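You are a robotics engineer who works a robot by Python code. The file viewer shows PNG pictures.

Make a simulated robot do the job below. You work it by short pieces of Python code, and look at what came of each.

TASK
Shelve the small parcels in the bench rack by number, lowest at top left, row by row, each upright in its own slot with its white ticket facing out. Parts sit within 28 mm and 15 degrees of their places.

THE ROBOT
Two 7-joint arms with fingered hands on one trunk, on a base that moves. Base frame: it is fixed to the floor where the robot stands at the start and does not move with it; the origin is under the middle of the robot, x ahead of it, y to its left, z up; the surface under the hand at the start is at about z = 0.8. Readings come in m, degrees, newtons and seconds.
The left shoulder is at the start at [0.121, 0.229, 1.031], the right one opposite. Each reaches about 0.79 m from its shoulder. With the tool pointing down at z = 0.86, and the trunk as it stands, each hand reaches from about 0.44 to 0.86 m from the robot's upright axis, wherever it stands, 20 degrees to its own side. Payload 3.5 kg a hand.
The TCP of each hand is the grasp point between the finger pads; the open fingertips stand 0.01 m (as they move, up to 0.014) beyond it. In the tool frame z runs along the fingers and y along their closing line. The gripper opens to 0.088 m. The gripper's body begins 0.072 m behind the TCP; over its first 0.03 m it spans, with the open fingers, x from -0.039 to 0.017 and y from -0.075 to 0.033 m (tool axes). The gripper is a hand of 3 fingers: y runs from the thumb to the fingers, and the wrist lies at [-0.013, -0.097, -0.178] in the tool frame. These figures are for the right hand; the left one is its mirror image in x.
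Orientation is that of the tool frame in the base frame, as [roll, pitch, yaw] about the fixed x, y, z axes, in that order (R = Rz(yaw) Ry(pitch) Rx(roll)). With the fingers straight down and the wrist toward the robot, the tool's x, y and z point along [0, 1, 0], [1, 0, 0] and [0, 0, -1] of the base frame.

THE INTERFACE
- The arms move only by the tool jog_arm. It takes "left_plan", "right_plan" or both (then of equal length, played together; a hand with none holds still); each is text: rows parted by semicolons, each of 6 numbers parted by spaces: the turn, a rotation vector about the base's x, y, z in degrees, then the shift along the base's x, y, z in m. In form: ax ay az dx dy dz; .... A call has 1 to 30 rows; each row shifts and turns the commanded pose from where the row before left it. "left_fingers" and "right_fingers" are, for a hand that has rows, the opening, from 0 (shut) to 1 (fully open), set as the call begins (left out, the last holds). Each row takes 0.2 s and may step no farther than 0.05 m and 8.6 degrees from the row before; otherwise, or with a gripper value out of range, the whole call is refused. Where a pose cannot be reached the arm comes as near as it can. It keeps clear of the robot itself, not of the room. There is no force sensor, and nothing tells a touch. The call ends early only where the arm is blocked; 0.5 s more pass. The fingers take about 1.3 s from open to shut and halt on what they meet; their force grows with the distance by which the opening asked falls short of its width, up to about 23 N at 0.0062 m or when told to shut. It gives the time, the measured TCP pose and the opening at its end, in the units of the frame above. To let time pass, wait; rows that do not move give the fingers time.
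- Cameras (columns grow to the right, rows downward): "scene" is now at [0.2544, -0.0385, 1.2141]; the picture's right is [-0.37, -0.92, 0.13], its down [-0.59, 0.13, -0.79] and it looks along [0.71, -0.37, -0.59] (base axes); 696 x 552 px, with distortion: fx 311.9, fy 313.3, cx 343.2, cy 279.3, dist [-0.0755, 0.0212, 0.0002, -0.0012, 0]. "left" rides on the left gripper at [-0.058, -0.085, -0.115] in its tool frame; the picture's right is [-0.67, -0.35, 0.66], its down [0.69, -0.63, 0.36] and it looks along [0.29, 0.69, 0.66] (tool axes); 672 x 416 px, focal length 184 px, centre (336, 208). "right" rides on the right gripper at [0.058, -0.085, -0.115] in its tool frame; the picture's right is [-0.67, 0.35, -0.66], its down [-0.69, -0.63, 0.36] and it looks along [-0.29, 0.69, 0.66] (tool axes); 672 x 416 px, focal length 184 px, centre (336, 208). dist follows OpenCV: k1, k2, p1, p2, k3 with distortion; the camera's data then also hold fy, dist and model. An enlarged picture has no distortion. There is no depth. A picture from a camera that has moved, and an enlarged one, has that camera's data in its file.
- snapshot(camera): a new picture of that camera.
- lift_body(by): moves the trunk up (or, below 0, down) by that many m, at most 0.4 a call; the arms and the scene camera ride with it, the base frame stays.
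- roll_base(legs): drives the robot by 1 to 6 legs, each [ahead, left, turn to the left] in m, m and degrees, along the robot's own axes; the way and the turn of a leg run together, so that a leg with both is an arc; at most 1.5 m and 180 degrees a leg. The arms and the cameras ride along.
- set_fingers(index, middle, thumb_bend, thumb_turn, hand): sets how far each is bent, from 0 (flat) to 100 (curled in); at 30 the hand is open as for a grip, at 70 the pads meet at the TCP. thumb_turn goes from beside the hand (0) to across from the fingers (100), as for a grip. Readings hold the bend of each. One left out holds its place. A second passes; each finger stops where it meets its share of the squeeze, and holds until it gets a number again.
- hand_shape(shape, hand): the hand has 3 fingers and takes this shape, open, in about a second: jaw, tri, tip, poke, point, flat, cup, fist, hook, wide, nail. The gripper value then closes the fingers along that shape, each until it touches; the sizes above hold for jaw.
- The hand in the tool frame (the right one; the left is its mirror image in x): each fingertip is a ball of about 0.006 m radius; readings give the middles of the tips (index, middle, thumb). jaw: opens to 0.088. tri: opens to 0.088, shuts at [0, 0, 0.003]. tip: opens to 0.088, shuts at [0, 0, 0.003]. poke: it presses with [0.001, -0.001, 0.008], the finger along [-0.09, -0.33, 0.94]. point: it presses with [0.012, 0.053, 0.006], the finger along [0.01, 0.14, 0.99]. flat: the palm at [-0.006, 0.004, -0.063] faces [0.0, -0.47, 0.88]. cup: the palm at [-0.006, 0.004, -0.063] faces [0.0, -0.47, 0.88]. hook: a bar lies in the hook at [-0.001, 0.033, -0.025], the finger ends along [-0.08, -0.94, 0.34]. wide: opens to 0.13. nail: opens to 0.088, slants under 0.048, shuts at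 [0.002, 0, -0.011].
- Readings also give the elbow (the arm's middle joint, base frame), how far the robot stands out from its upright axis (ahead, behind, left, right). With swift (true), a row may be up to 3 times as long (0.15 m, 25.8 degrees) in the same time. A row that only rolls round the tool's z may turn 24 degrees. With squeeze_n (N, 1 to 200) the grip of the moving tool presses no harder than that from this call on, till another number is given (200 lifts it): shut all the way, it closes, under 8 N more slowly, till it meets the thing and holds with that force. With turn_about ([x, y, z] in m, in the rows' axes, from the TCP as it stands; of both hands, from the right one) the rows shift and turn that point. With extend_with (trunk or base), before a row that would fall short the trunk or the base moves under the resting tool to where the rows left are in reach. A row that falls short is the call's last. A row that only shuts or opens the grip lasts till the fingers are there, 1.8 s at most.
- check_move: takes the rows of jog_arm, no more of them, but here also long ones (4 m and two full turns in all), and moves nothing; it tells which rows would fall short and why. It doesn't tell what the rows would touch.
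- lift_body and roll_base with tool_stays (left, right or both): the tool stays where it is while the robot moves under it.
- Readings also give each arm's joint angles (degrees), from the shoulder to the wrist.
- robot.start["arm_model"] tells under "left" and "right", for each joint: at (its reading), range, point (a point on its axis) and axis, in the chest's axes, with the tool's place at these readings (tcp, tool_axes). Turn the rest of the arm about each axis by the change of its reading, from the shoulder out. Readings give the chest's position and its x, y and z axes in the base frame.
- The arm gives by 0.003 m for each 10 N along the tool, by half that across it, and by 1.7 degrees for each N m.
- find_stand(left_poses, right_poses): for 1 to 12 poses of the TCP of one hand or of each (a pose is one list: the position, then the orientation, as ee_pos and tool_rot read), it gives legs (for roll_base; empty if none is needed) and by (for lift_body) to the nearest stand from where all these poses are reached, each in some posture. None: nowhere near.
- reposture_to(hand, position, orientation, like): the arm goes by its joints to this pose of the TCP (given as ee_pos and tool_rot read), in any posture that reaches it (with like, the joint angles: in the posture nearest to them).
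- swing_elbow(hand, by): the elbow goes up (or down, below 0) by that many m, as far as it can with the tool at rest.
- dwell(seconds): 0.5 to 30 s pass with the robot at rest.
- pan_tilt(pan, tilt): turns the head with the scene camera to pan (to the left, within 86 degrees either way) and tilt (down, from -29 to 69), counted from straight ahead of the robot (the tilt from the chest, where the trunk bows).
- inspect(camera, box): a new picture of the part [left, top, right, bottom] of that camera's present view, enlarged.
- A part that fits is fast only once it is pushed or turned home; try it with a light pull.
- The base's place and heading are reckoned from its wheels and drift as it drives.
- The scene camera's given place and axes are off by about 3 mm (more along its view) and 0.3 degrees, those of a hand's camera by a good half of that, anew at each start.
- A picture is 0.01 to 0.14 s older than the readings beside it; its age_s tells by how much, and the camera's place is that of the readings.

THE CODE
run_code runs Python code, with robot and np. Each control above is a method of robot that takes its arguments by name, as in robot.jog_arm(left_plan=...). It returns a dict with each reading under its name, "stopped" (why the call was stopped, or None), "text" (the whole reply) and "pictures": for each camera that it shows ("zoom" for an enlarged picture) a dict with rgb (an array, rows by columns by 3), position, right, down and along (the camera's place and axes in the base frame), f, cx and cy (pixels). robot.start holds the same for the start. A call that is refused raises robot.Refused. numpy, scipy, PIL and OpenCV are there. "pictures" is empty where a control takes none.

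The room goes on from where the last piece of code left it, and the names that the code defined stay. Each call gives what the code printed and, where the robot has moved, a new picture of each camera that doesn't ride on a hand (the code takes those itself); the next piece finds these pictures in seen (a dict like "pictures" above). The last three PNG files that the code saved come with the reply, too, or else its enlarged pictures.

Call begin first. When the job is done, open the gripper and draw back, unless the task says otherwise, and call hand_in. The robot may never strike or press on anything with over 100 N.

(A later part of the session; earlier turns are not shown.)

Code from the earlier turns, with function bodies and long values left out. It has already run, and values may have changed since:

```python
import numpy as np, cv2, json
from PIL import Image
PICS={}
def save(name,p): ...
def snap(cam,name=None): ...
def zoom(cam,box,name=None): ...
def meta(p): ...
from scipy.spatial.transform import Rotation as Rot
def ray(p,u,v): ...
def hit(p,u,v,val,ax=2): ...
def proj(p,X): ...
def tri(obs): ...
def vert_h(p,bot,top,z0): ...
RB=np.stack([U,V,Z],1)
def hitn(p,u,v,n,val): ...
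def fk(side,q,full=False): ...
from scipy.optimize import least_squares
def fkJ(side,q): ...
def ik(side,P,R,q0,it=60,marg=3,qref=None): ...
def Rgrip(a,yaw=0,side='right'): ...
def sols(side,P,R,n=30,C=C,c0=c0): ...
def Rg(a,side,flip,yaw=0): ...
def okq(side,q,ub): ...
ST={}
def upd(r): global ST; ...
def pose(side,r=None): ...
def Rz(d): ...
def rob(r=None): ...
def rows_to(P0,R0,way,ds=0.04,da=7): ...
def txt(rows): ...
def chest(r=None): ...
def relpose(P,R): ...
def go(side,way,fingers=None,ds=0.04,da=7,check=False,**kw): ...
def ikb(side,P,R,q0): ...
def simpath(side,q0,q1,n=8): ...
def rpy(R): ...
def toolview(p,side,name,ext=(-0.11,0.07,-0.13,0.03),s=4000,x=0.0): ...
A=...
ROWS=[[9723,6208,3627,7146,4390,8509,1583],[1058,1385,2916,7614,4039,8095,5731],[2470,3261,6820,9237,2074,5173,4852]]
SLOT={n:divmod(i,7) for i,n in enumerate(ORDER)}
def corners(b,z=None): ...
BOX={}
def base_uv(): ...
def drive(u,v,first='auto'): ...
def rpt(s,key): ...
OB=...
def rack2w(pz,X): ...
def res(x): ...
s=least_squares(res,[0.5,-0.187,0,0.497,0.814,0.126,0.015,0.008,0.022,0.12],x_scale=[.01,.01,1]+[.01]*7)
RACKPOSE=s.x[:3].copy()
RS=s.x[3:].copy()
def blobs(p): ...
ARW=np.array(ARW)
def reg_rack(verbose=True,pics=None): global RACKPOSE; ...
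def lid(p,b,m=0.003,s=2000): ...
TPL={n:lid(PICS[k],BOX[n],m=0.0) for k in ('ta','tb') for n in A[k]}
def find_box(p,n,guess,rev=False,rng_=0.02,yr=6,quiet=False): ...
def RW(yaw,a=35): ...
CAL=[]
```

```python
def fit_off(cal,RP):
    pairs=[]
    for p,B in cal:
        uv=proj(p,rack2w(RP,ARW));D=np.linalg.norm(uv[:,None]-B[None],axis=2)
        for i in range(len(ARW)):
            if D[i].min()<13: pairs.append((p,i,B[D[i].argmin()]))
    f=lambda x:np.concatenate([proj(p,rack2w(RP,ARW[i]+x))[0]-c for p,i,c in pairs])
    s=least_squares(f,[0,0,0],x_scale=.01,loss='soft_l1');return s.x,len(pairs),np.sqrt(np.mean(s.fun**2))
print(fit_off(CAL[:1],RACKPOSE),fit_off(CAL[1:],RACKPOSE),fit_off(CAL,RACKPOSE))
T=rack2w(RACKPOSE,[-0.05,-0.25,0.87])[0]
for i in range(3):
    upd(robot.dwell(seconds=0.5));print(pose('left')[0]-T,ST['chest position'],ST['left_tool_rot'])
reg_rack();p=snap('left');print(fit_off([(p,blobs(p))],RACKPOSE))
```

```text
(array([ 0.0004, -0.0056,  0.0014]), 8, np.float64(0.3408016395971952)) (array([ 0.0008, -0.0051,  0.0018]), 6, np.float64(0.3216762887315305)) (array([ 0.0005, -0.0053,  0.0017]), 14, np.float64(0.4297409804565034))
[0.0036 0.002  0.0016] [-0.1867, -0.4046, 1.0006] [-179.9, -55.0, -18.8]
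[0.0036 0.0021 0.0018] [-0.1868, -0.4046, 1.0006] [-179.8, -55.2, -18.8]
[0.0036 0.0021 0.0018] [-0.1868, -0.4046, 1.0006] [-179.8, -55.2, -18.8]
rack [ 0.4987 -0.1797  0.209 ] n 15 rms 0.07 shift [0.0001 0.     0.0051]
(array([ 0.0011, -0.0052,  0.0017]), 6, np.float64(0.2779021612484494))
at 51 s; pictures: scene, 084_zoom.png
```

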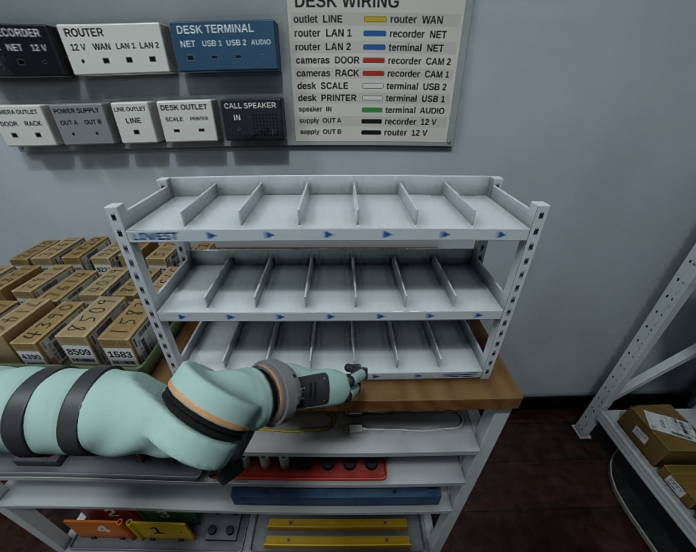

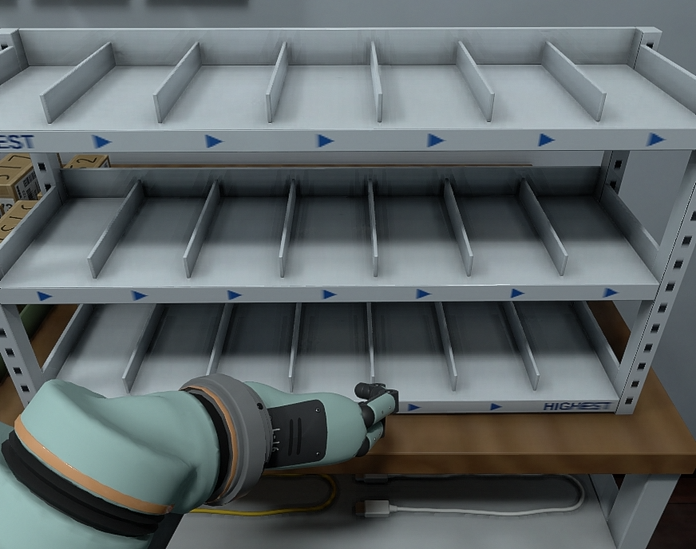

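```python
BIAS=np.array([0.0,-0.004,0.0])
DRIFT=np.array([0.0,0.004])
def fine(P,R,tol=0.0008,n=3):
    for i in range(n):
        p,r=pose('left');e=P-p;a=np.degrees(Rot.from_matrix(R@r.T).as_rotvec())
        if np.linalg.norm(e)<tol and np.linalg.norm(a)<0.5: break
        if np.linalg.norm(e)>0.012 or np.linalg.norm(a)>4: raise RuntimeError('far off %s %s'%(e,a))
        upd(robot.jog_arm(left_plan=txt([np.r_[a,e]])))
    return P-pose('left')[0]
def fv(w): return float(np.clip((w+0.001)/0.0878,0,1))
def carry(z=0.90,fingers=None):
    go('left',[relpose([0.52,0.04,z],Rg(35,'left',1))],check=True,fingers=fingers)
def zoom_at(X,half=70,name=None,p=None,cam='scene'):
    p=p or snap(cam);c=proj(p,X)[0];H,W=p['rgb'].shape[:2]
    return zoom(cam,[max(c[0]-half,0),max(c[1]-half*0.8,0),min(c[0]+half,W),min(c[1]+half*0.8,H)],name)
def bpt(b,d,s,z): return RB@(Rz(b[2])@[d,s,0]+[b[0],b[1],z]+BIAS)
BU=[-0.14,-0.03,0.05]
def rowof(n): return [i for i,r in enumerate(ROWS) if n in r][0]
def look_box(n,guess=None,rev=False):
    global DRIFT
    g=BOX[n].copy() if guess is None else np.array(guess,float);g[:2]+=DRIFT
    pz=zoom_at(bpt(g,0.05,0,g[5]),80)
    b,sc=find_box(pz,n,g,rev)
    if sc<0.75: raise RuntimeError('box not found')
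    if guess is None: DRIFT=b[:2]-BOX[n][:2]
    return b
def to_tray(n,guess=None):
    g=BOX[n] if guess is None else guess
    drive(min(base_uv()[0],-0.16) if abs(base_uv()[1]-(g[1]+DRIFT[1]-0.04))>0.1 else base_uv()[0],g[1]+DRIFT[1]-0.04)
    drive(float(np.clip(g[0]+DRIFT[0]-0.67,-0.16,0.05)),g[1]+DRIFT[1]-0.04)
carry(); upd(robot.pan_tilt(pan=0,tilt=18))
n=6208;to_tray(n);print(base_uv())
b=look_box(n)
GD=0.019
def gz(b): return max(b[5]-0.024,0.848)
R=RW(b[2]);P=bpt(b,-0.02,0,gz(b))
go('left',[(bpt(b,-0.05,0,gz(b)+0.01),R),(P,R,0.02)],fingers=fv(b[3]+0.016),check=True);print(fine(P,R),ST['left_width'],ST['left_joint angles'])
zoom_at(P,70,'a');snap('left','b')
```

```text
(np.float64(-0.14570563610638912), np.float64(0.24825983889230355), np.float64(-0.2711906749523294))
6208 found [ 0.5208  0.2852 -1.31    0.0467  0.106   0.87  ] score 0.99 shift [-0.0025 -0.0004  0.3   ]
[ 0.0001 -0.0009  0.0004] 0.0626 [94.1, 58.8, -73.6, 109.7, 49.7, -40.0, -1.2]
at 62 s; pictures: scene, a.png, b.png
```

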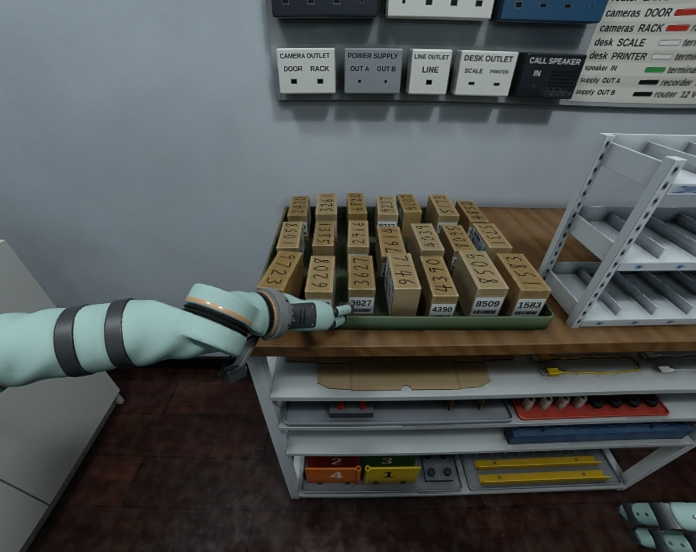

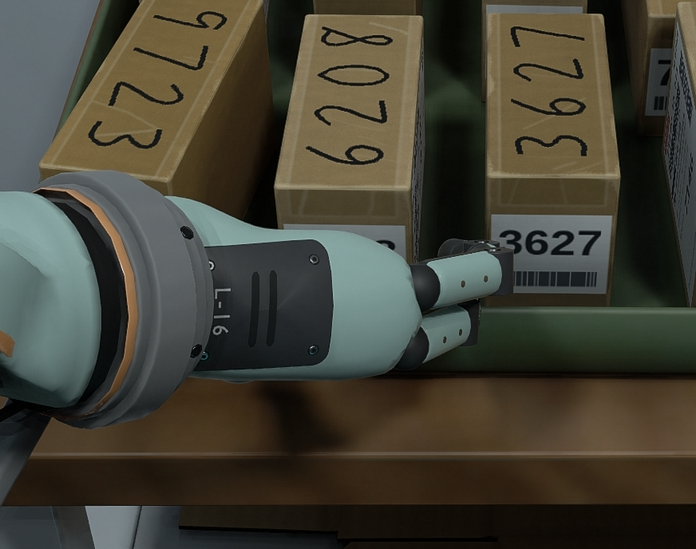

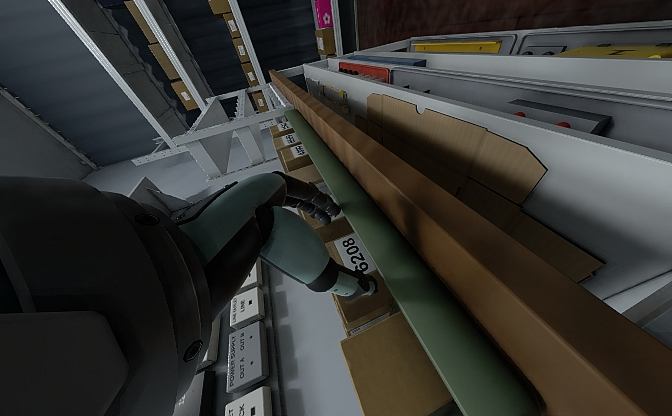

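```python
def gz(b): return max(b[5]-0.020,0.846)
upd(robot.jog_arm(left_plan='0 0 0 0 0 0',left_fingers=fv(b[3]+0.010)));print(ST['left_width'],ST['left_fingertips'])
P=bpt(b,-0.02,0.001,gz(b));fine(P,R)
P=bpt(b,0.018,0.001,gz(b))
go('left',[(P,R,0.01)]);print(fine(P,R,n=1),ST['left_fingertips'])
zoom_at(P,70,'a')
upd(robot.jog_arm(left_plan='0 0 0 0 0 0',left_fingers=0));print(ST['left_width'],ST['left_fingertips'],pose('left')[0]-P)
upd(robot.dwell(seconds=0.5));print(ST['left_width'],ST['left_fingertips'],pose('left')[0]-P)
PG=pose('left')
go('left',[(P+[0,0,0.035],R,0.01)]);print(ST['left_width'],ST['left_fingertips'],pose('left')[0]-P)
zoom_at(P+[0,0,0.03],70,'b');snap('left','c')
```

```text
0.054 [[-0.0052, 0.0344, 0.0034], [0.0092, 0.0341, 0.0023], [-0.0003, -0.033, 0.0019]]
[-0.0001 -0.0004  0.001 ] [[-0.0055, 0.0345, 0.0028], [0.0092, 0.0348, 0.0029], [-0.0007, -0.0362, 0.0028]]
0.0371 [[-0.0059, 0.0264, 0.0021], [0.0087, 0.0276, 0.0028], [0.0003, -0.0272, 0.0032]] [ 0.0003  0.0004 -0.0014]
0.0371 [[-0.0053, 0.0258, 0.0035], [0.0087, 0.0276, 0.0028], [0.0003, -0.0272, 0.0032]] [ 0.0002  0.0005 -0.0015]
0.037 [[-0.0053, 0.0258, 0.0035], [0.0093, 0.0255, 0.0029], [0.0, -0.0269, 0.0033]] [-0.0019 -0.0005  0.0347]
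at 70 s; pictures: scene, a.png, b.png, c.png
```

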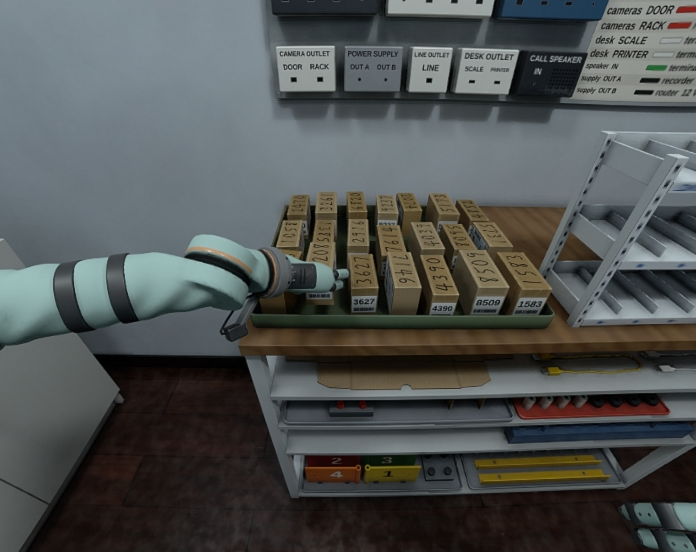

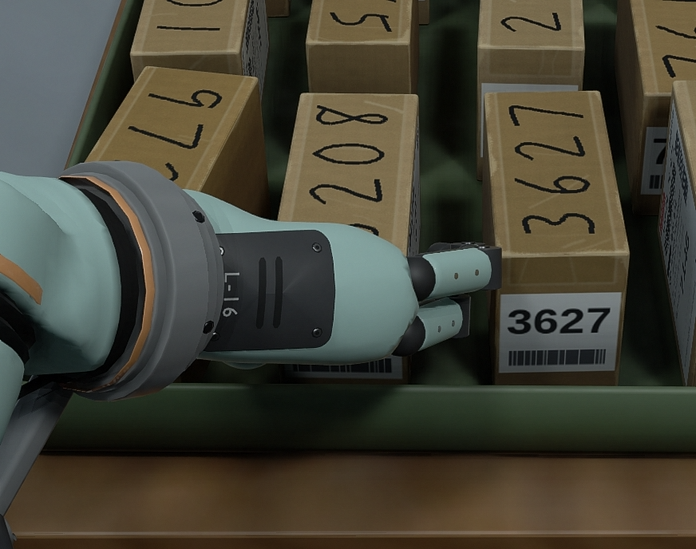

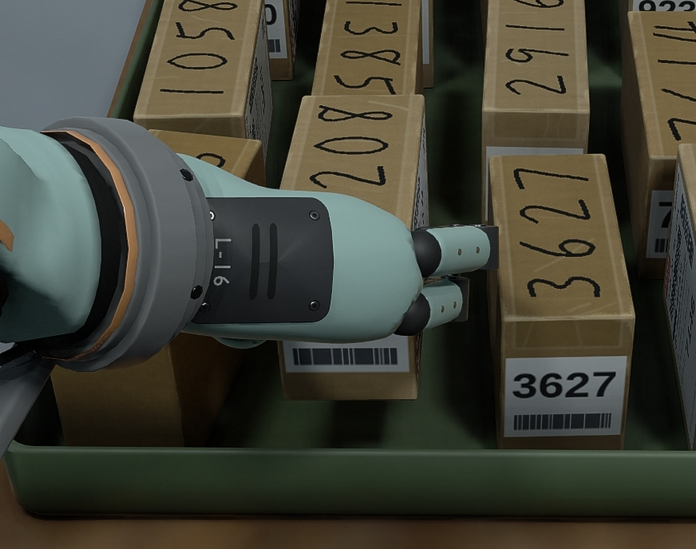

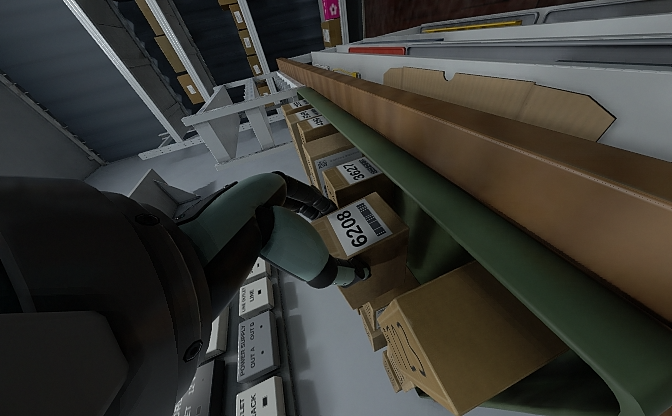

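```python
def boxpts(b):
    w,l,h=b[3],b[4],b[5]-0.803
    return {k:np.array([l*(k[0]=='B'),w/2*(1 if k[1]=='L' else -1),h*(k[2]=='t')]) for k in ('FLt','FRt','BLt','BRt','FLb','FRb','BLb','BRb')}
bp=boxpts(b);O=bpt(b,0,0,0.803)+(pose('left')[0]-PG[0]);Rb_=RB@Rz(b[2])
ob=[('BLt',(302,96)),('BRt',(425,95)),('FLb',(283,399)),('FRb',(416,398))]
for k,c in ob: print(k,c,proj(PICS['b'],O+Rb_@bp[k]-RB@BIAS))
pz=zoom('left',[280,160,440,320],'c')
im=pz['rgb'].copy()
for k in bp:
    c=proj(pz,O+Rb_@bp[k])[0];cv2.circle(im,(int(c[0]),int(c[1])),3,(255,0,0),-1);cv2.putText(im,k,(int(c[0])+3,int(c[1])),0,0.4,(255,255,0))
Image.fromarray(im).save('c.png')
```

```text
BLt (302, 96) [[301.7471  79.193 ]]
BRt (425, 95) [[425.0676  80.236 ]]
FLb (283, 399) [[283.6312 400.4195]]
FRb (416, 398) [[416.7143 401.9819]]
at 70 s; pictures: c.png
```

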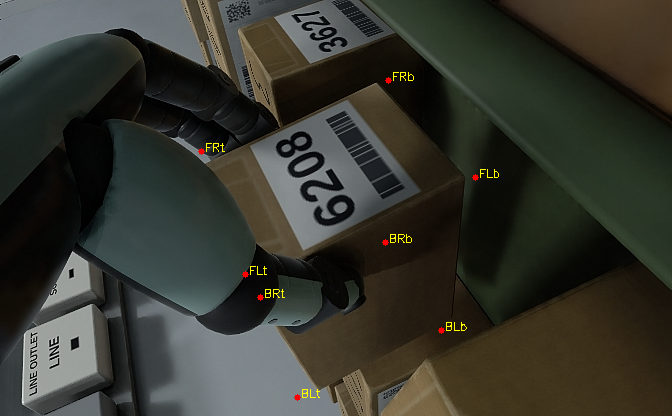

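```python
p1=zoom('left',[280,160,440,320])
upd(robot.dwell(seconds=5))
p2=zoom('left',[280,160,440,320])
g1=cv2.cvtColor(p1['rgb'],cv2.COLOR_RGB2GRAY);g2=cv2.cvtColor(p2['rgb'],cv2.COLOR_RGB2GRAY)
pts=np.float32([[377,84],[463,175],[335,210],[290,150],[400,190],[340,118]]).reshape(-1,1,2)
q,_,_=cv2.calcOpticalFlowPyrLK(g1,g2,pts,None);print((q-pts).reshape(-1,2),ST['left_width'])
save('c',p2)
```

```text
[[ 1.615   2.547 ]
 [-1.6394  8.1382]
 [-3.6526  4.487 ]
 [-0.9469  1.7698]
 [-3.0908  6.1241]
 [-0.1235  2.7395]] 0.0359
at 75 s; pictures: scene, c.png
```

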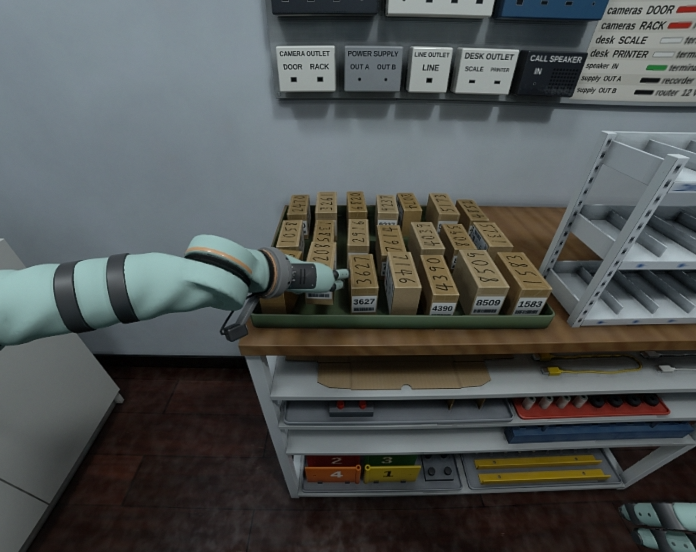

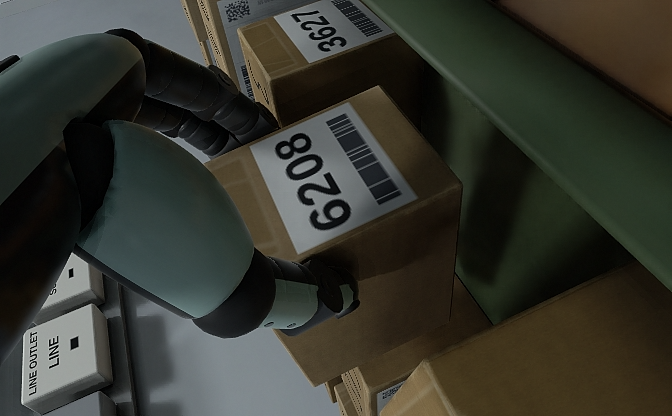

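```python
gp=g2;pp=q
for i in range(3):
    upd(robot.dwell(seconds=5))
    p2=zoom('left',[280,160,440,320]);g2=cv2.cvtColor(p2['rgb'],cv2.COLOR_RGB2GRAY)
    q,_,_=cv2.calcOpticalFlowPyrLK(gp,g2,pp,None);print((q-pp).ravel().round(1),ST['left_width'],ST['left_bend'],ST['left_fingertips']);gp=g2;pp=q
save('c',p2);zoom_at(P+[0,0,0.03],70,'b')
```

```text
[-0.  -2.9  1.4 -5.4  2.1 -3.4  0.8 -2.   1.6 -4.3  0.5 -2.6] 0.0364 [52.0, 51.0, 55.0, 100.0] [[-0.0053, 0.0258, 0.0035], [0.0074, 0.0267, 0.0031], [-0.0006, -0.027, 0.0033]]
[-1.3  1.8 -1.   1.4 -0.8  1.3 -0.9  1.3 -0.8  1.4 -1.1  1.5] 0.036 [52.0, 51.0, 55.0, 100.0] [[-0.0053, 0.0258, 0.0035], [0.0087, 0.0262, 0.0033], [0.0005, -0.0269, 0.0009]]
[-0.2  0.1 -0.1 -0.4 -0.1 -0.  -0.   0.   0.3 -0.1  0.1 -0.1] 0.036 [52.0, 51.0, 55.0, 100.0] [[-0.0053, 0.0258, 0.0035], [0.0087, 0.0262, 0.0033], [0.0005, -0.0269, 0.0009]]
at 90 s; pictures: scene, c.png, b.png
```

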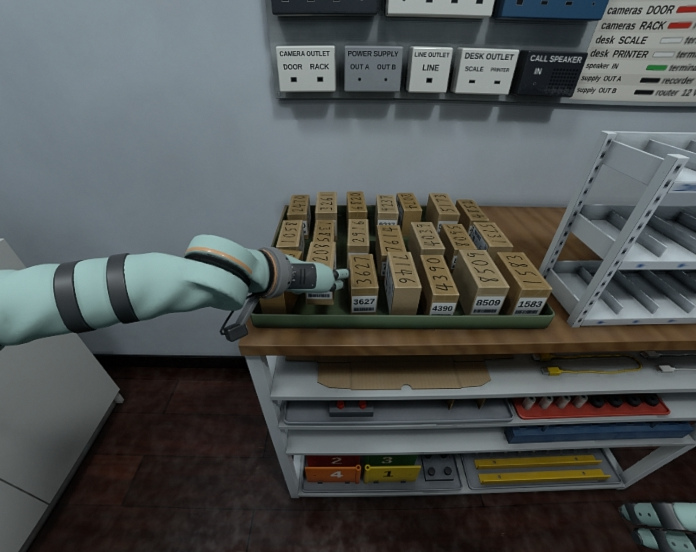

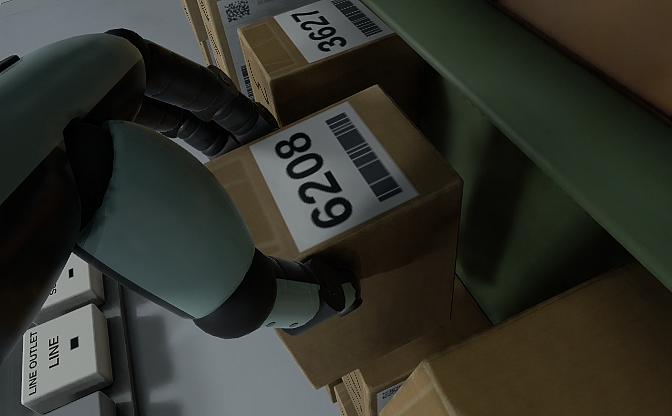

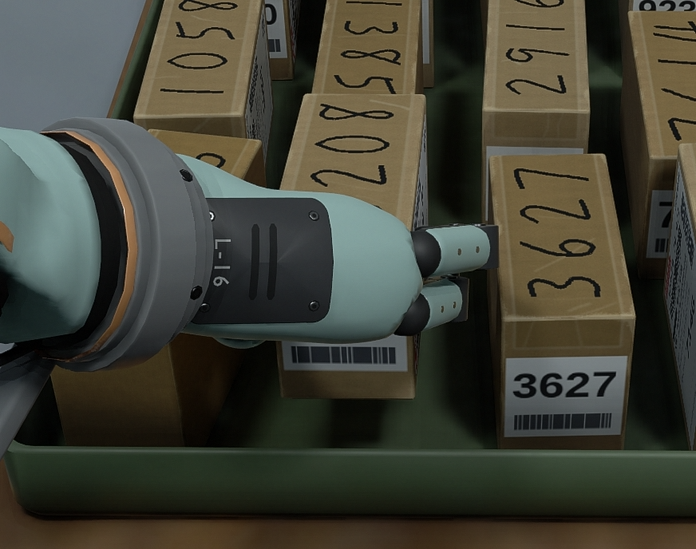

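```python
obs=[('c','FRb',(376,85)),('c','FLb',(463,181)),('c','BLb',(452,316)),('c','BLt',(318,389)),('b','BLt',(305,94)),('b','BRt',(426,94)),('b','FLb',(281,398)),('b','FRb',(414,398))]
Pn,Rn=pose('left')
def res(x,bias=None):
    Rr=Rot.from_rotvec(np.radians(x[3:6])).as_matrix();bias=x[6:9] if bias is None else bias
    return np.concatenate([proj(PICS[k],O+Rb_@(x[:3]+Rr@bp[c])-(RB@bias if k=='b' else 0))[0]-uv for k,c,uv in obs])
s=least_squares(res,np.zeros(9),x_scale=[.01]*3+[5]*3+[.01]*3);print(s.x,s.fun.round(1))
s=least_squares(lambda x:res(x,BIAS),np.zeros(6),x_scale=[.01]*3+[5]*3);print(s.x,s.fun.round(1))
Ob=O+Rb_@s.x[:3];Rb2=Rb_@Rot.from_rotvec(np.radians(s.x[3:6])).as_matrix()
HELD=dict(n=n,b=b,t=Rn.T@(Ob-Pn),R=Rn.T@Rb2)
print('TCP in box frame',Rb2.T@(Pn-Ob))
```

```text
[ 0.0022 -0.0017  0.0025 -1.4702  6.0152 -1.1312  0.0016 -0.0067  0.0015] [ 0.2 -0.2 -0.1  0.7  0.9 -0.7 -0.9 -0.2 -0.1  0.2 -0.6 -0.4  0.4 -0.2  0.2  0.4]
[-0.002   0.0007  0.0042 -1.4785  6.6665 -1.4457] [-0.7 -4.2  2.1 -0.   3.6 -0.5 -0.7  2.   1.2 -1.4  1.2 -1.7 -0.5 -2.1  0.1 -1.1]
TCP in box frame [0.0152 0.0004 0.0431]
at 90 s; pictures: none, as the robot has not moved
```

```python
s=least_squares(res,np.zeros(9),x_scale=[.01]*3+[5]*3+[.01]*3)
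Ob=O+Rb_@(s.x[:3])+RB@(BIAS-s.x[6:9]);Rb2=Rb_@Rot.from_rotvec(np.radians(s.x[3:6])).as_matrix()
HELD=dict(n=n,b=b,t=Rn.T@(Ob-Pn),R=Rn.T@Rb2);print('TCP in box frame',Rb2.T@(Pn-Ob))
def tcp_for(Ob,Rb):
    R=Rb@HELD['R'].T; return Ob-R@HELD['t'],R
def held_now():
    P,R=pose('left'); return P+R@HELD['t'],R@HELD['R']
def floor(i): return RS[1]+RS[2]*(2-i)
def slotpt(n,d,dz,dv=0):
    i,j=SLOT[n]; return rack2w(RACKPOSE,[d,-RS[0]/7*(j+0.5)+dv,floor(i)+dz])[0]+RB@BIAS
def Rrack(): return RB@Rz(RACKPOSE[2])
def withdraw():
    Ob,Rb=held_now();bb,Rr=rob()
    up=Ob.copy();up[2]=max(Ob[2],0.86)
    rel=Rr.T@(up-bb);rel[0]=min(rel[0],0.56)
    go('left',[tcp_for(up,Rr)+(0.02,),tcp_for(bb+Rr@rel,Rr)+(0.03,)],check=True)
    drive(-0.16,base_uv()[1])
    bb,Rr=rob();z=max(floor(SLOT[HELD['n']][0])+0.012,0.86)
    go('left',[tcp_for(bb+Rr@[0.505,0.04,z],Rr)+(0.03,)],check=True)
def to_rack(n):
    drive(-0.16,(slotpt(n,0,0)@RB)[1]-0.04)
    upd(robot.pan_tilt(pan=0,tilt=12)); reg_rack()
def overlay(p,name,head=True,extra=None):
    Ob,Rb=held_now();bp=boxpts(HELD['b']);im=p['rgb'].copy()
    for k in bp:
        c=proj(p,Ob+Rb@bp[k]-(RB@BIAS if head else RB@[-0.0016,0.0025,-0.0015]))[0]
        if np.abs(c).max()<2000: cv2.circle(im,(int(c[0]),int(c[1])),2,(255,0,0),-1)
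    Image.fromarray(im).save(name+'.png')
withdraw();print(ST['left_width'],ST['left_joint angles'])
to_rack(n);print(base_uv(),ST['stands out'])
Pp,Rp=tcp_for(slotpt(n,-b[4]-0.012,0.010),Rrack())
go('left',[(Pp,Rp,0.03)],check=True);print(fine(Pp,Rp),ST['left_width'],ST['left_joint angles'])
overlay(zoom_at(slotpt(n,-0.04,0.03),90),'a');overlay(zoom('left',[260,130,480,330]),'b',False)
```

```text
TCP in box frame [ 0.0128 -0.      0.0458]
0.036 [110.1, 69.4, -63.8, 137.9, 67.8, -69.3, 20.2]
rack [ 0.4944 -0.1713  0.8149] n 12 rms 0.32 shift [-0.0043  0.0083  0.6059]
(np.float64(-0.16151457442863937), np.float64(-0.6551622869542595), np.float64(0.5288093250476713)) [0.533, 0.255, 0.482, 0.605]
[-0.0002 -0.      0.0003] 0.0362 [109.1, 61.9, -65.4, 127.9, 64.3, -67.2, 15.8]
at 103 s; pictures: scene, a.png, b.png
```

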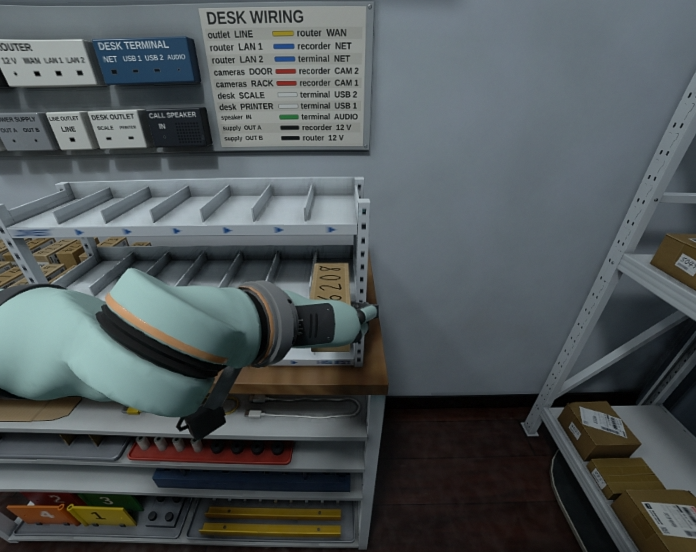

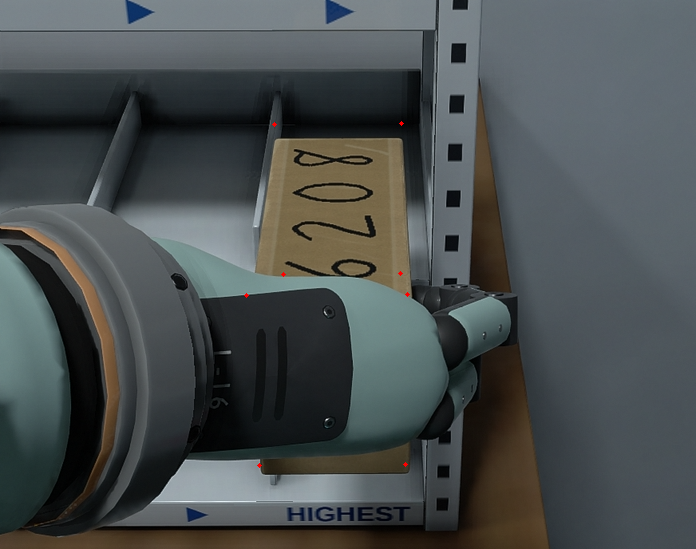

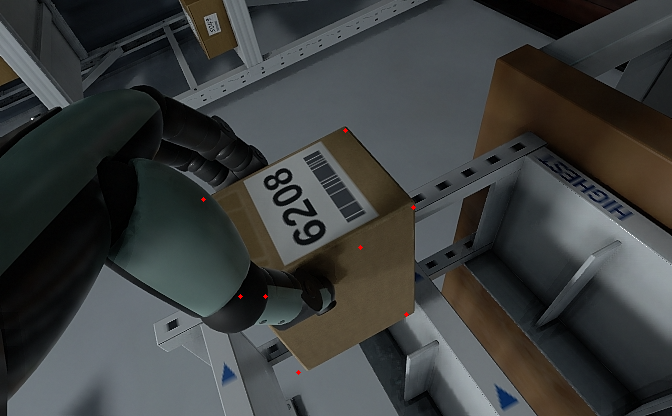

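```python
# two more degrees of droop about the pinch
dR=Rot.from_rotvec(np.radians(2)*(Rp.T@(Rrack()@[0,1,0]))).as_matrix()
HELD['R']=dR@HELD['R'];HELD['t']=dR@HELD['t']
gd=-(HELD['R'].T@HELD['t'])[0];print('grip depth',gd)
dface=-0.017-gd
w1=tcp_for(slotpt(n,-b[4]-0.012,0.014),Rrack());w2=tcp_for(slotpt(n,dface,0.012),Rrack());w3=tcp_for(slotpt(n,dface,0.002),Rrack())
go('left',[w1+(0.01,),w2+(0.015,)],check=True);print(fine(*w2,n=1))
go('left',[w3+(0.004,)]);print(pose('left')[0]-w3[0],ST['left_width'])
overlay(zoom_at(slotpt(n,-0.02,0.03),90),'a');overlay(zoom('left',[260,130,480,330]),'b',False)
```

```text
grip depth 0.01284515028510359
[-0.0011  0.0013  0.0021]
[0.0003 0.0001 0.0025] 0.0362
at 107 s; pictures: scene, a.png, b.png
```

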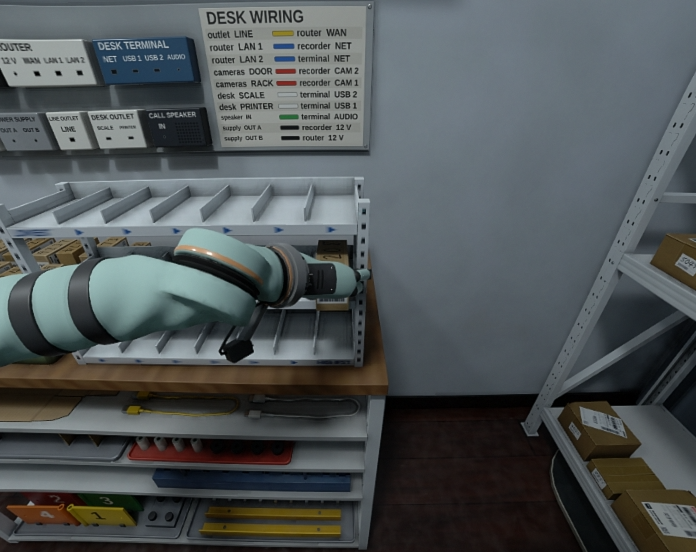

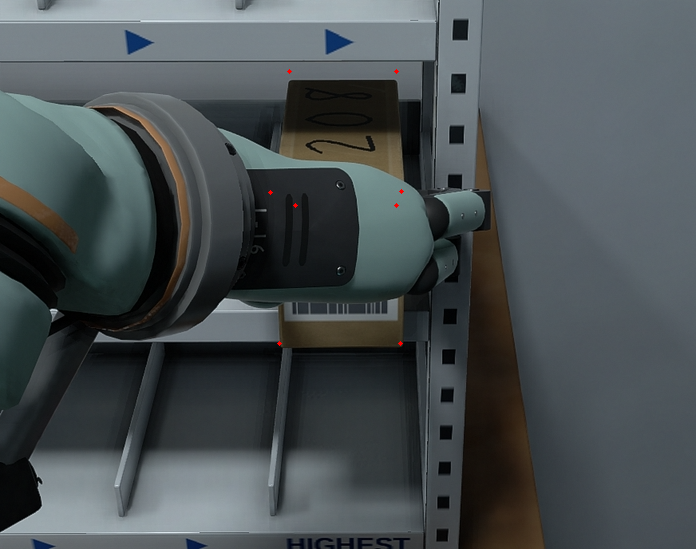

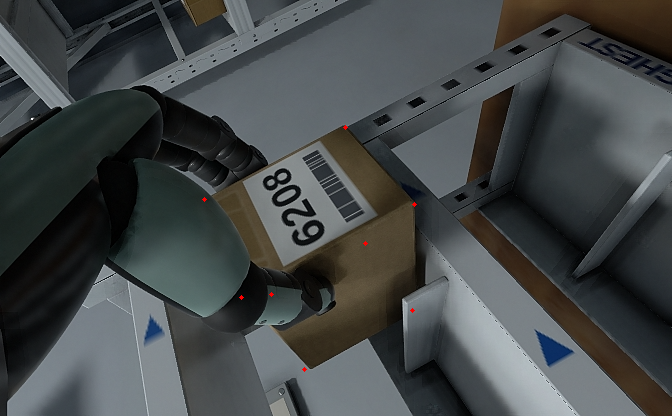

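```python
def release_and_push(n,b,face=None):
    upd(robot.jog_arm(left_plan='0 0 0 0 0 0',left_fingers=fv(b[3]+0.012)))
    P,R=pose('left');Ur=Rrack()@[1,0,0]
    go('left',[(P-0.045*Ur,R,0.015)])
    push(n,b,face)
def push(n,b,face=None):
    face=face if face is not None else float(np.clip((RS[6]-b[4])/2,0.005,0.012))
    Rq=RW(RACKPOSE[2]-5,20)
    P0=slotpt(n,-0.062,0.036)
    go('left',[(P0,Rq,0.02)],fingers=fv(0.016),check=True);upd(robot.dwell(seconds=0.8));fine(P0,Rq,tol=0.0012,n=1)
    P1=slotpt(n,face-0.0105,0.036)
    go('left',[(P1,Rq,0.008)],check=True);e=pose('left')[0]-P1
    go('left',[(slotpt(n,-0.07,0.036),Rq,0.025)])
    print('pushed; miss',e@RB)
def slot_box(n,b,face=0.01):
    X=(slotpt(n,face,0)-RB@BIAS)@RB
    return np.array([X[0],X[1],RACKPOSE[2],b[3],b[4],X[2]+b[5]-0.803])
fine(*w3,n=1)
release_and_push(n,b)
go('left',[relpose([0.52,0.10,0.90],Rg(35,'left',1))],check=True)
zoom_at(slotpt(n,0.02,0.03),90,'a')
```

```text
pushed; miss [0.0006 0.0006 0.001 ]
at 117 s; pictures: scene, a.png
```

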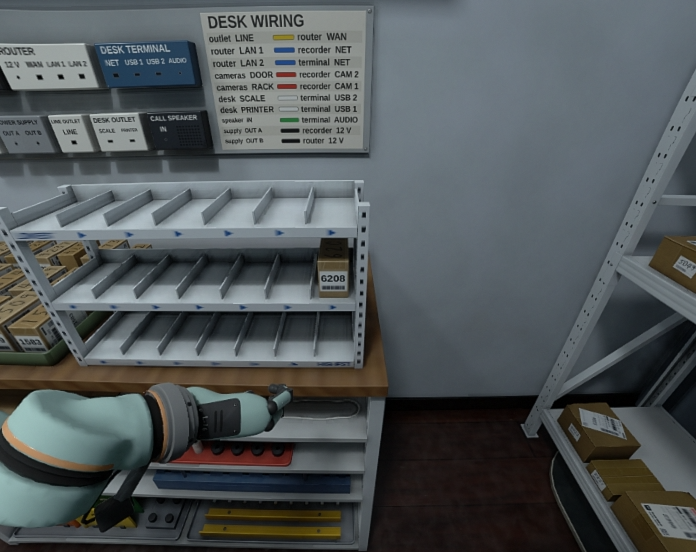

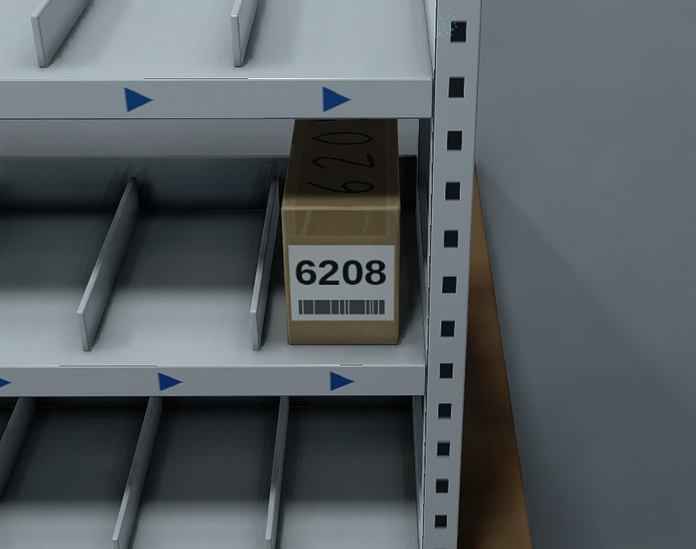

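```python
DONE=[6208]
LB=np.array([0.0016,-0.0025,0.0015]);LBOX=[250,120,490,330]
def gray(p): return cv2.cvtColor(p['rgb'],cv2.COLOR_RGB2GRAY)
def nrm(g):
    g=g.astype(np.float32);m=cv2.GaussianBlur(g,(0,0),15);return np.clip(128+90*(g-m)/(m+10),0,255).astype(np.uint8)
def ticket_feats(p,Ob,Rb,b):
    Oa=Ob+RB@LB;w=b[3]
    poly=proj(p,Oa+np.array([[0,w/2-.003,.014],[0,-w/2+.003,.014],[0,-w/2+.003,.047],[0,w/2-.003,.047]])@Rb.T)
    M=np.zeros(p['rgb'].shape[:2],np.uint8);cv2.fillPoly(M,[poly.round().astype(np.int32)],255)
    im=p['rgb'].astype(int);sat=im.max(-1)-im.min(-1);g=gray(p)
    thr=0.6*np.percentile(g[M>0],90)
    wh=((g>thr)&(sat<0.2*g)).astype(np.uint8);wh=cv2.morphologyEx(wh,cv2.MORPH_CLOSE,np.ones((15,15),np.uint8))
    M=M*wh
    f=cv2.goodFeaturesToTrack(g,80,0.05,5,mask=M)
    nn=Rb[:,0];X=np.array([(hitn(p,*c,nn,Oa@nn)-Oa)@Rb for c in f.reshape(-1,2)])
    return f,X
def inhand(verbose=True):
    p=zoom('left',LBOX);p0,f,X=HELD['ref']
    g0,g1=nrm(gray(p0)),nrm(gray(p))
    kw=dict(winSize=(21,21),maxLevel=3)
    q,st,_=cv2.calcOpticalFlowPyrLK(g0,g1,f,None,**kw);fb,st2,_=cv2.calcOpticalFlowPyrLK(g1,g0,q,None,**kw)
    g=(st.ravel()>0)&(np.linalg.norm((fb-f).reshape(-1,2),axis=1)<1.0)
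    q=q.reshape(-1,2)[g];Xg=X[g]
    P,R=pose('left');t0,R0=HELD['t0'],HELD['R0'];lb=HELD['lb']
    def mk(x):
        dR=Rot.from_rotvec(R0@np.radians(x[3:])).as_matrix();return dR@t0+R0@x[:3],dR@R0
    def res(x):
        t,Rh=mk(x);return np.r_[(proj(p,P+(t+lb+Xg@Rh.T)@R.T)-q).ravel(),x[:3]/0.004*0.5]
    s=least_squares(res,np.zeros(6),x_scale=[.005]*3+[3]*3,loss='cauchy',f_scale=0.7)
    e=np.linalg.norm(s.fun[:-3].reshape(-1,2),axis=1)
    if verbose: print('in hand: shift',s.x[:3],'roll,droop,yaw',s.x[3:].round(1),'pts',(e<1).sum(),'/',len(f),'width',ST['left_width'])
    if (e<1).sum()<12: save('b',p);raise RuntimeError('in-hand fit')
    HELD['t'],HELD['R']=mk(s.x);HELD['x']=s.x
    return p
def pick(n,b,cl=0.003,cr=0.006,gd=0.020,down=0.020):
    global HELD
    R=RW(b[2]);z=max(b[5]-down,0.846);sft=(cl-cr)/2
    P0=bpt(b,-0.022,sft,z)
    go('left',[(bpt(b,-0.06,sft,z+0.012),R),(P0,R,0.02)],fingers=fv(b[3]+cl+cr),check=True);fine(P0,R)
    P=bpt(b,gd,sft,z);go('left',[(P,R,0.01)]);e=fine(P,R,tol=0.0015,n=1)
    p0=zoom('left',LBOX);Pn,Rn=pose('left');Ob=bpt(b,0,0,0.803);Rb=RB@Rz(b[2])
    f,X=ticket_feats(p0,Ob,Rb,b)
    HELD=dict(n=n,b=b,t=Rn.T@(Ob-Pn),R=Rn.T@Rb,t0=Rn.T@(Ob-Pn),R0=Rn.T@Rb,lb=Rn.T@RB@LB,ref=(p0,f,X))
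    upd(robot.jog_arm(left_plan='0 0 0 0 0 0',left_fingers=0));upd(robot.dwell(seconds=0.5))
    if not b[3]-0.016<ST['left_width']<b[3]+0.003: raise RuntimeError('grip width %s'%ST['left_width'])
    go('left',[(P+[0,0,0.02],R,0.007)]);upd(robot.dwell(seconds=0.5));inhand()
    if abs(HELD['x'][4])>16: raise RuntimeError('droop')
def hover(n):
    b=HELD['b'];to_rack(n);inhand()
    Pp,Rp=tcp_for(slotpt(n,-b[4]-0.012,0.014),Rrack())
    go('left',[(Pp,Rp,0.03)],check=True);fine(Pp,Rp)
    overlay(zoom_at(slotpt(n,-0.04,0.04),90),'h')
carry(); upd(robot.pan_tilt(pan=0,tilt=18))
n=1583;to_tray(n);DRIFT=DRIFT;b=look_box(n)
pick(n,b)
overlay(zoom_at(pose('left')[0],80),'a');overlay(zoom('left',LBOX),'b',False)
```

```text
1583 found [ 0.5077 -0.0755 -0.2144  0.0531  0.1111  0.8783] score 0.91 shift [-0.0005  0.0035  0.9   ]
in hand: shift [-0.0011  0.0014 -0.0017] roll,droop,yaw [-0.7  4.8  0.6] pts 38 / 38 width 0.0439
at 131 s; pictures: scene, a.png, b.png
```

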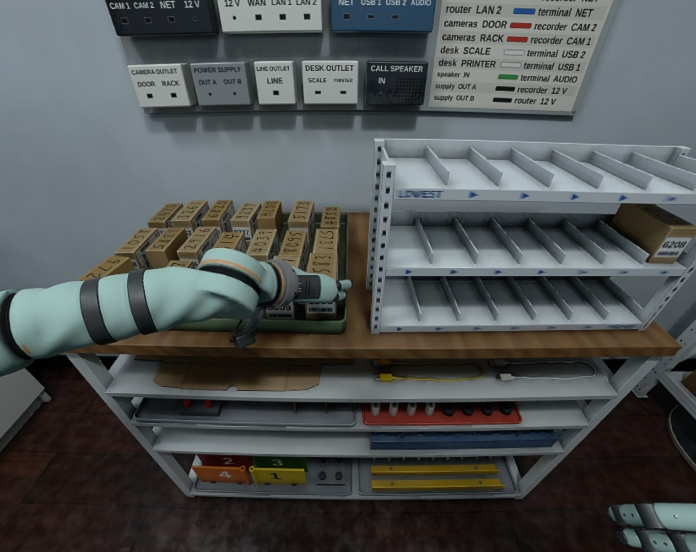

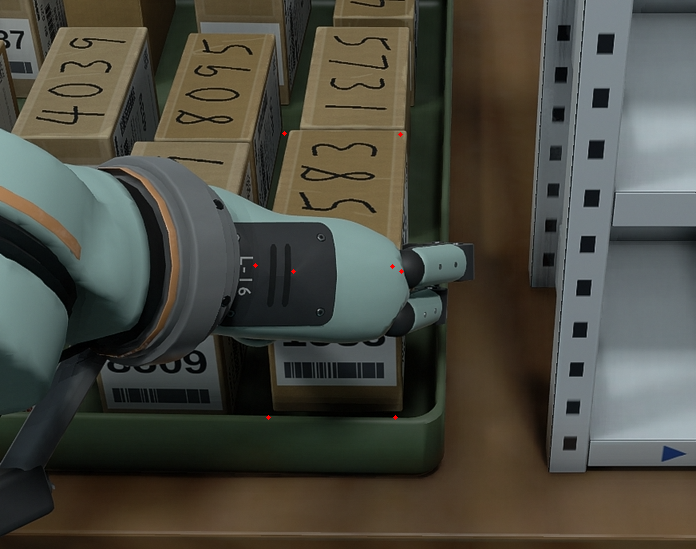

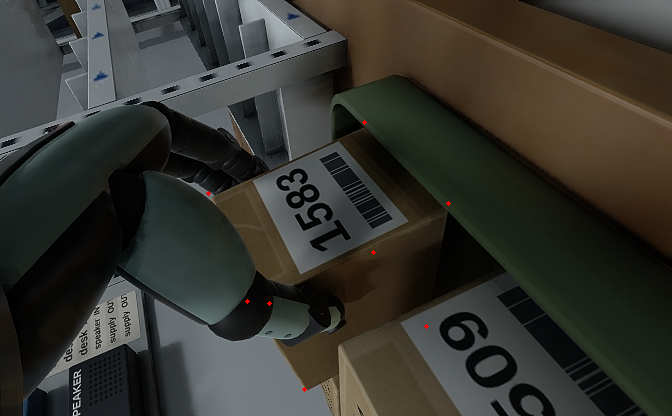

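```python
def lid_check(p,apply=True):
    Ob,Rb=held_now();b=HELD['b'];w,l,h=b[3],b[4],b[5]-0.803;m=0.012;s=2000
    T=TPL[HELD['n']];k0=int(T.shape[1]*0.5);T=T[:,k0:]
    a=np.arange(k0/s-m,l+m,1/s);c=np.arange(-w/2-m,w/2+m,1/s);Aa,Cc=np.meshgrid(a,c)
    X=np.stack([Aa,Cc,0*Aa+h],-1).reshape(-1,3)@Rb.T+Ob-RB@BIAS
    uv=proj(p,X).reshape(*Aa.shape,2).astype(np.float32)
    I=cv2.remap(gray(p),uv[...,0],uv[...,1],cv2.INTER_LINEAR).astype(np.float32)
    _,mx,_,loc=cv2.minMaxLoc(cv2.matchTemplate(I,T,cv2.TM_CCOEFF_NORMED))
    da,dc=loc[0]/s-m,loc[1]/s-m
    print('lid check: along %.4f side %.4f score %.2f'%(da,dc,mx))
    if apply and mx>0.7: HELD['t']=HELD['t']+HELD['R']@[0,dc,0]
    return da,dc,mx
def hover(n):
    b=HELD['b'];to_rack(n);inhand()
    Pp,Rp=tcp_for(slotpt(n,-b[4]-0.012,0.014),Rrack())
    go('left',[(Pp,Rp,0.03)],check=True);fine(Pp,Rp)
    pz=zoom_at(slotpt(n,-0.04,0.04),90);r=lid_check(pz);overlay(pz,'h');return r
withdraw();hover(n);print(ST['left_joint angles'])
```

```text
rack [ 0.4935 -0.1781  0.7354] n 17 rms 0.06 shift [-0.0009 -0.0068 -0.0796]
in hand: shift [0.0004 0.0012 0.0007] roll,droop,yaw [0.1 6.6 0.3] pts 36 / 38 width 0.0434
lid check: along -0.0120 side 0.0120 score 0.07
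[124.7, 66.8, -59.4, 116.2, 92.5, -68.0, 0.6]
at 142 s; pictures: scene, h.png
```

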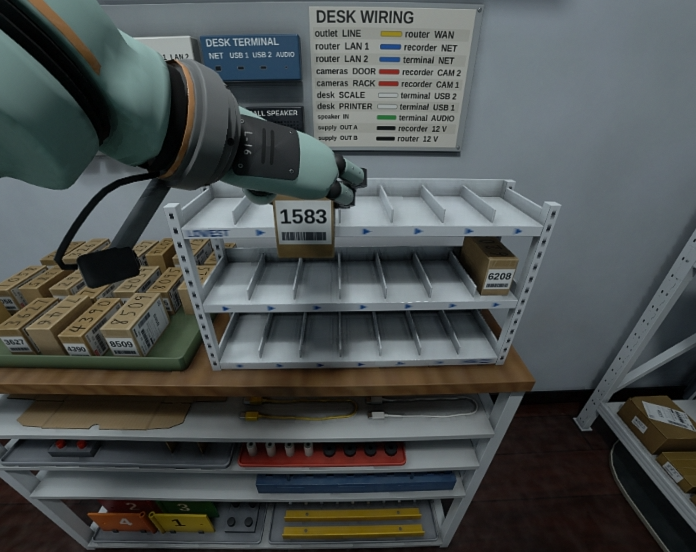

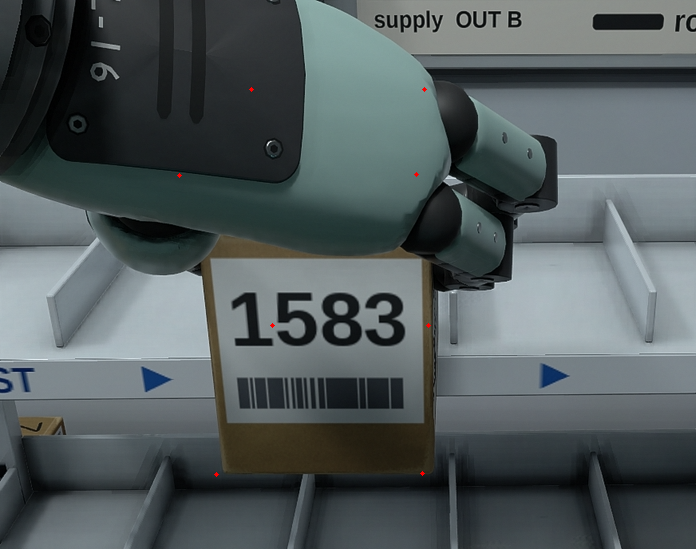

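```python
def insert(n):
    b=HELD['b'];gd=-(HELD['R'].T@HELD['t'])[0];i,j=SLOT[n]
    dface=(-0.016 if j in (0,6) else -0.009)-gd
    if b[4]/2+dface<0.012: raise RuntimeError('too far out')
    w1=tcp_for(slotpt(n,-b[4]-0.012,0.013),Rrack());w2=tcp_for(slotpt(n,dface,0.011),Rrack());w3=tcp_for(slotpt(n,dface,0.0005),Rrack())
    go('left',[w1+(0.01,),w2+(0.015,)],check=True);e=w2[0]-pose('left')[0]
    if np.linalg.norm(e)>0.006: raise RuntimeError('insert off %s'%e)
    fine(*w2,tol=0.0015,n=1)
    go('left',[w3+(0.004,)]);e=(pose('left')[0]-w3[0])@RB
    print('set down: gd %.4f miss'%gd,e,'width',ST['left_width'])
    if e[2]>0.0045: raise RuntimeError('high')
def finish(n,name='a'):
    b=HELD['b'];insert(n);release_and_push(n,b)
    go('left',[relpose([0.52,0.10,0.90],Rg(35,'left',1))] if SLOT[n][0]>0 else [relpose([0.54,0.06,1.08],Rg(30,'left',1)),relpose([0.52,0.10,0.90],Rg(35,'left',1))],check=True)
    zoom_at(slotpt(n,0.02,0.03),110,name);DONE.append(n)
HELD['t']=HELD['t']+HELD['R']@[0,-0.003,0]
finish(n)
```

```text
set down: gd 0.0196 miss [-0.003   0.0012  0.0002] width 0.0434
pushed; miss [-0.0005 -0.0001 -0.001 ]
at 156 s; pictures: scene, a.png
```

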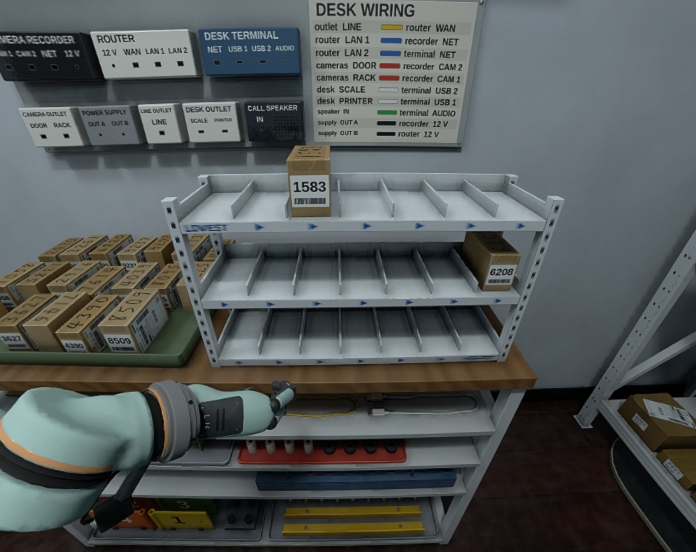

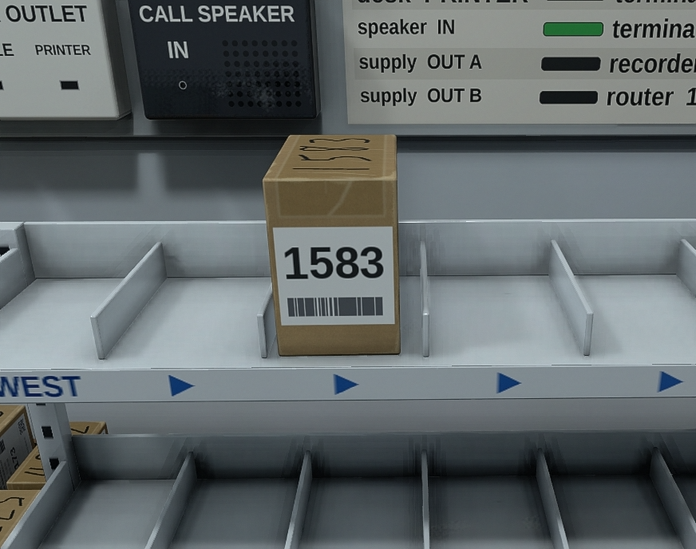

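```python
def hover(n):
    b=HELD['b'];to_rack(n);inhand()
    Pp,Rp=tcp_for(slotpt(n,-b[4]-0.012,0.014),Rrack())
    go('left',[(Pp,Rp,0.03)],check=True);fine(Pp,Rp)
    pz=zoom_at(slotpt(n,-0.04,0.04),90)
    r=lid_check(pz) if SLOT[n][0]>0 else None
    overlay(pz,'h');return r
def fetch(n,**kw):
    global b
    carry(); upd(robot.pan_tilt(pan=0,tilt=18))
    to_tray(n);b=look_box(n);pick(n,b,**kw);withdraw();return hover(n)
n=8509;fetch(n,cl=0.004,gd=0.022)
zoom('left',LBOX,'b')
```

```text
8509 found [ 0.5091 -0.0012 -0.6803  0.0541  0.1132  0.8791] score 0.93 shift [-0.004   0.0001  0.6   ]
in hand: shift [-0.0029  0.0012  0.0031] roll,droop,yaw [-0.5  4.4 -0.2] pts 28 / 31 width 0.0429
rack [ 0.49   -0.1755  1.0643] n 18 rms 0.13 shift [-0.0035  0.0027  0.3289]
in hand: shift [-0.0012  0.0014 -0.0019] roll,droop,yaw [-0.9  8.2 -0.8] pts 31 / 31 width 0.043
lid check: along 0.0015 side -0.0015 score 0.90
at 178 s; pictures: scene, h.png, b.png
```

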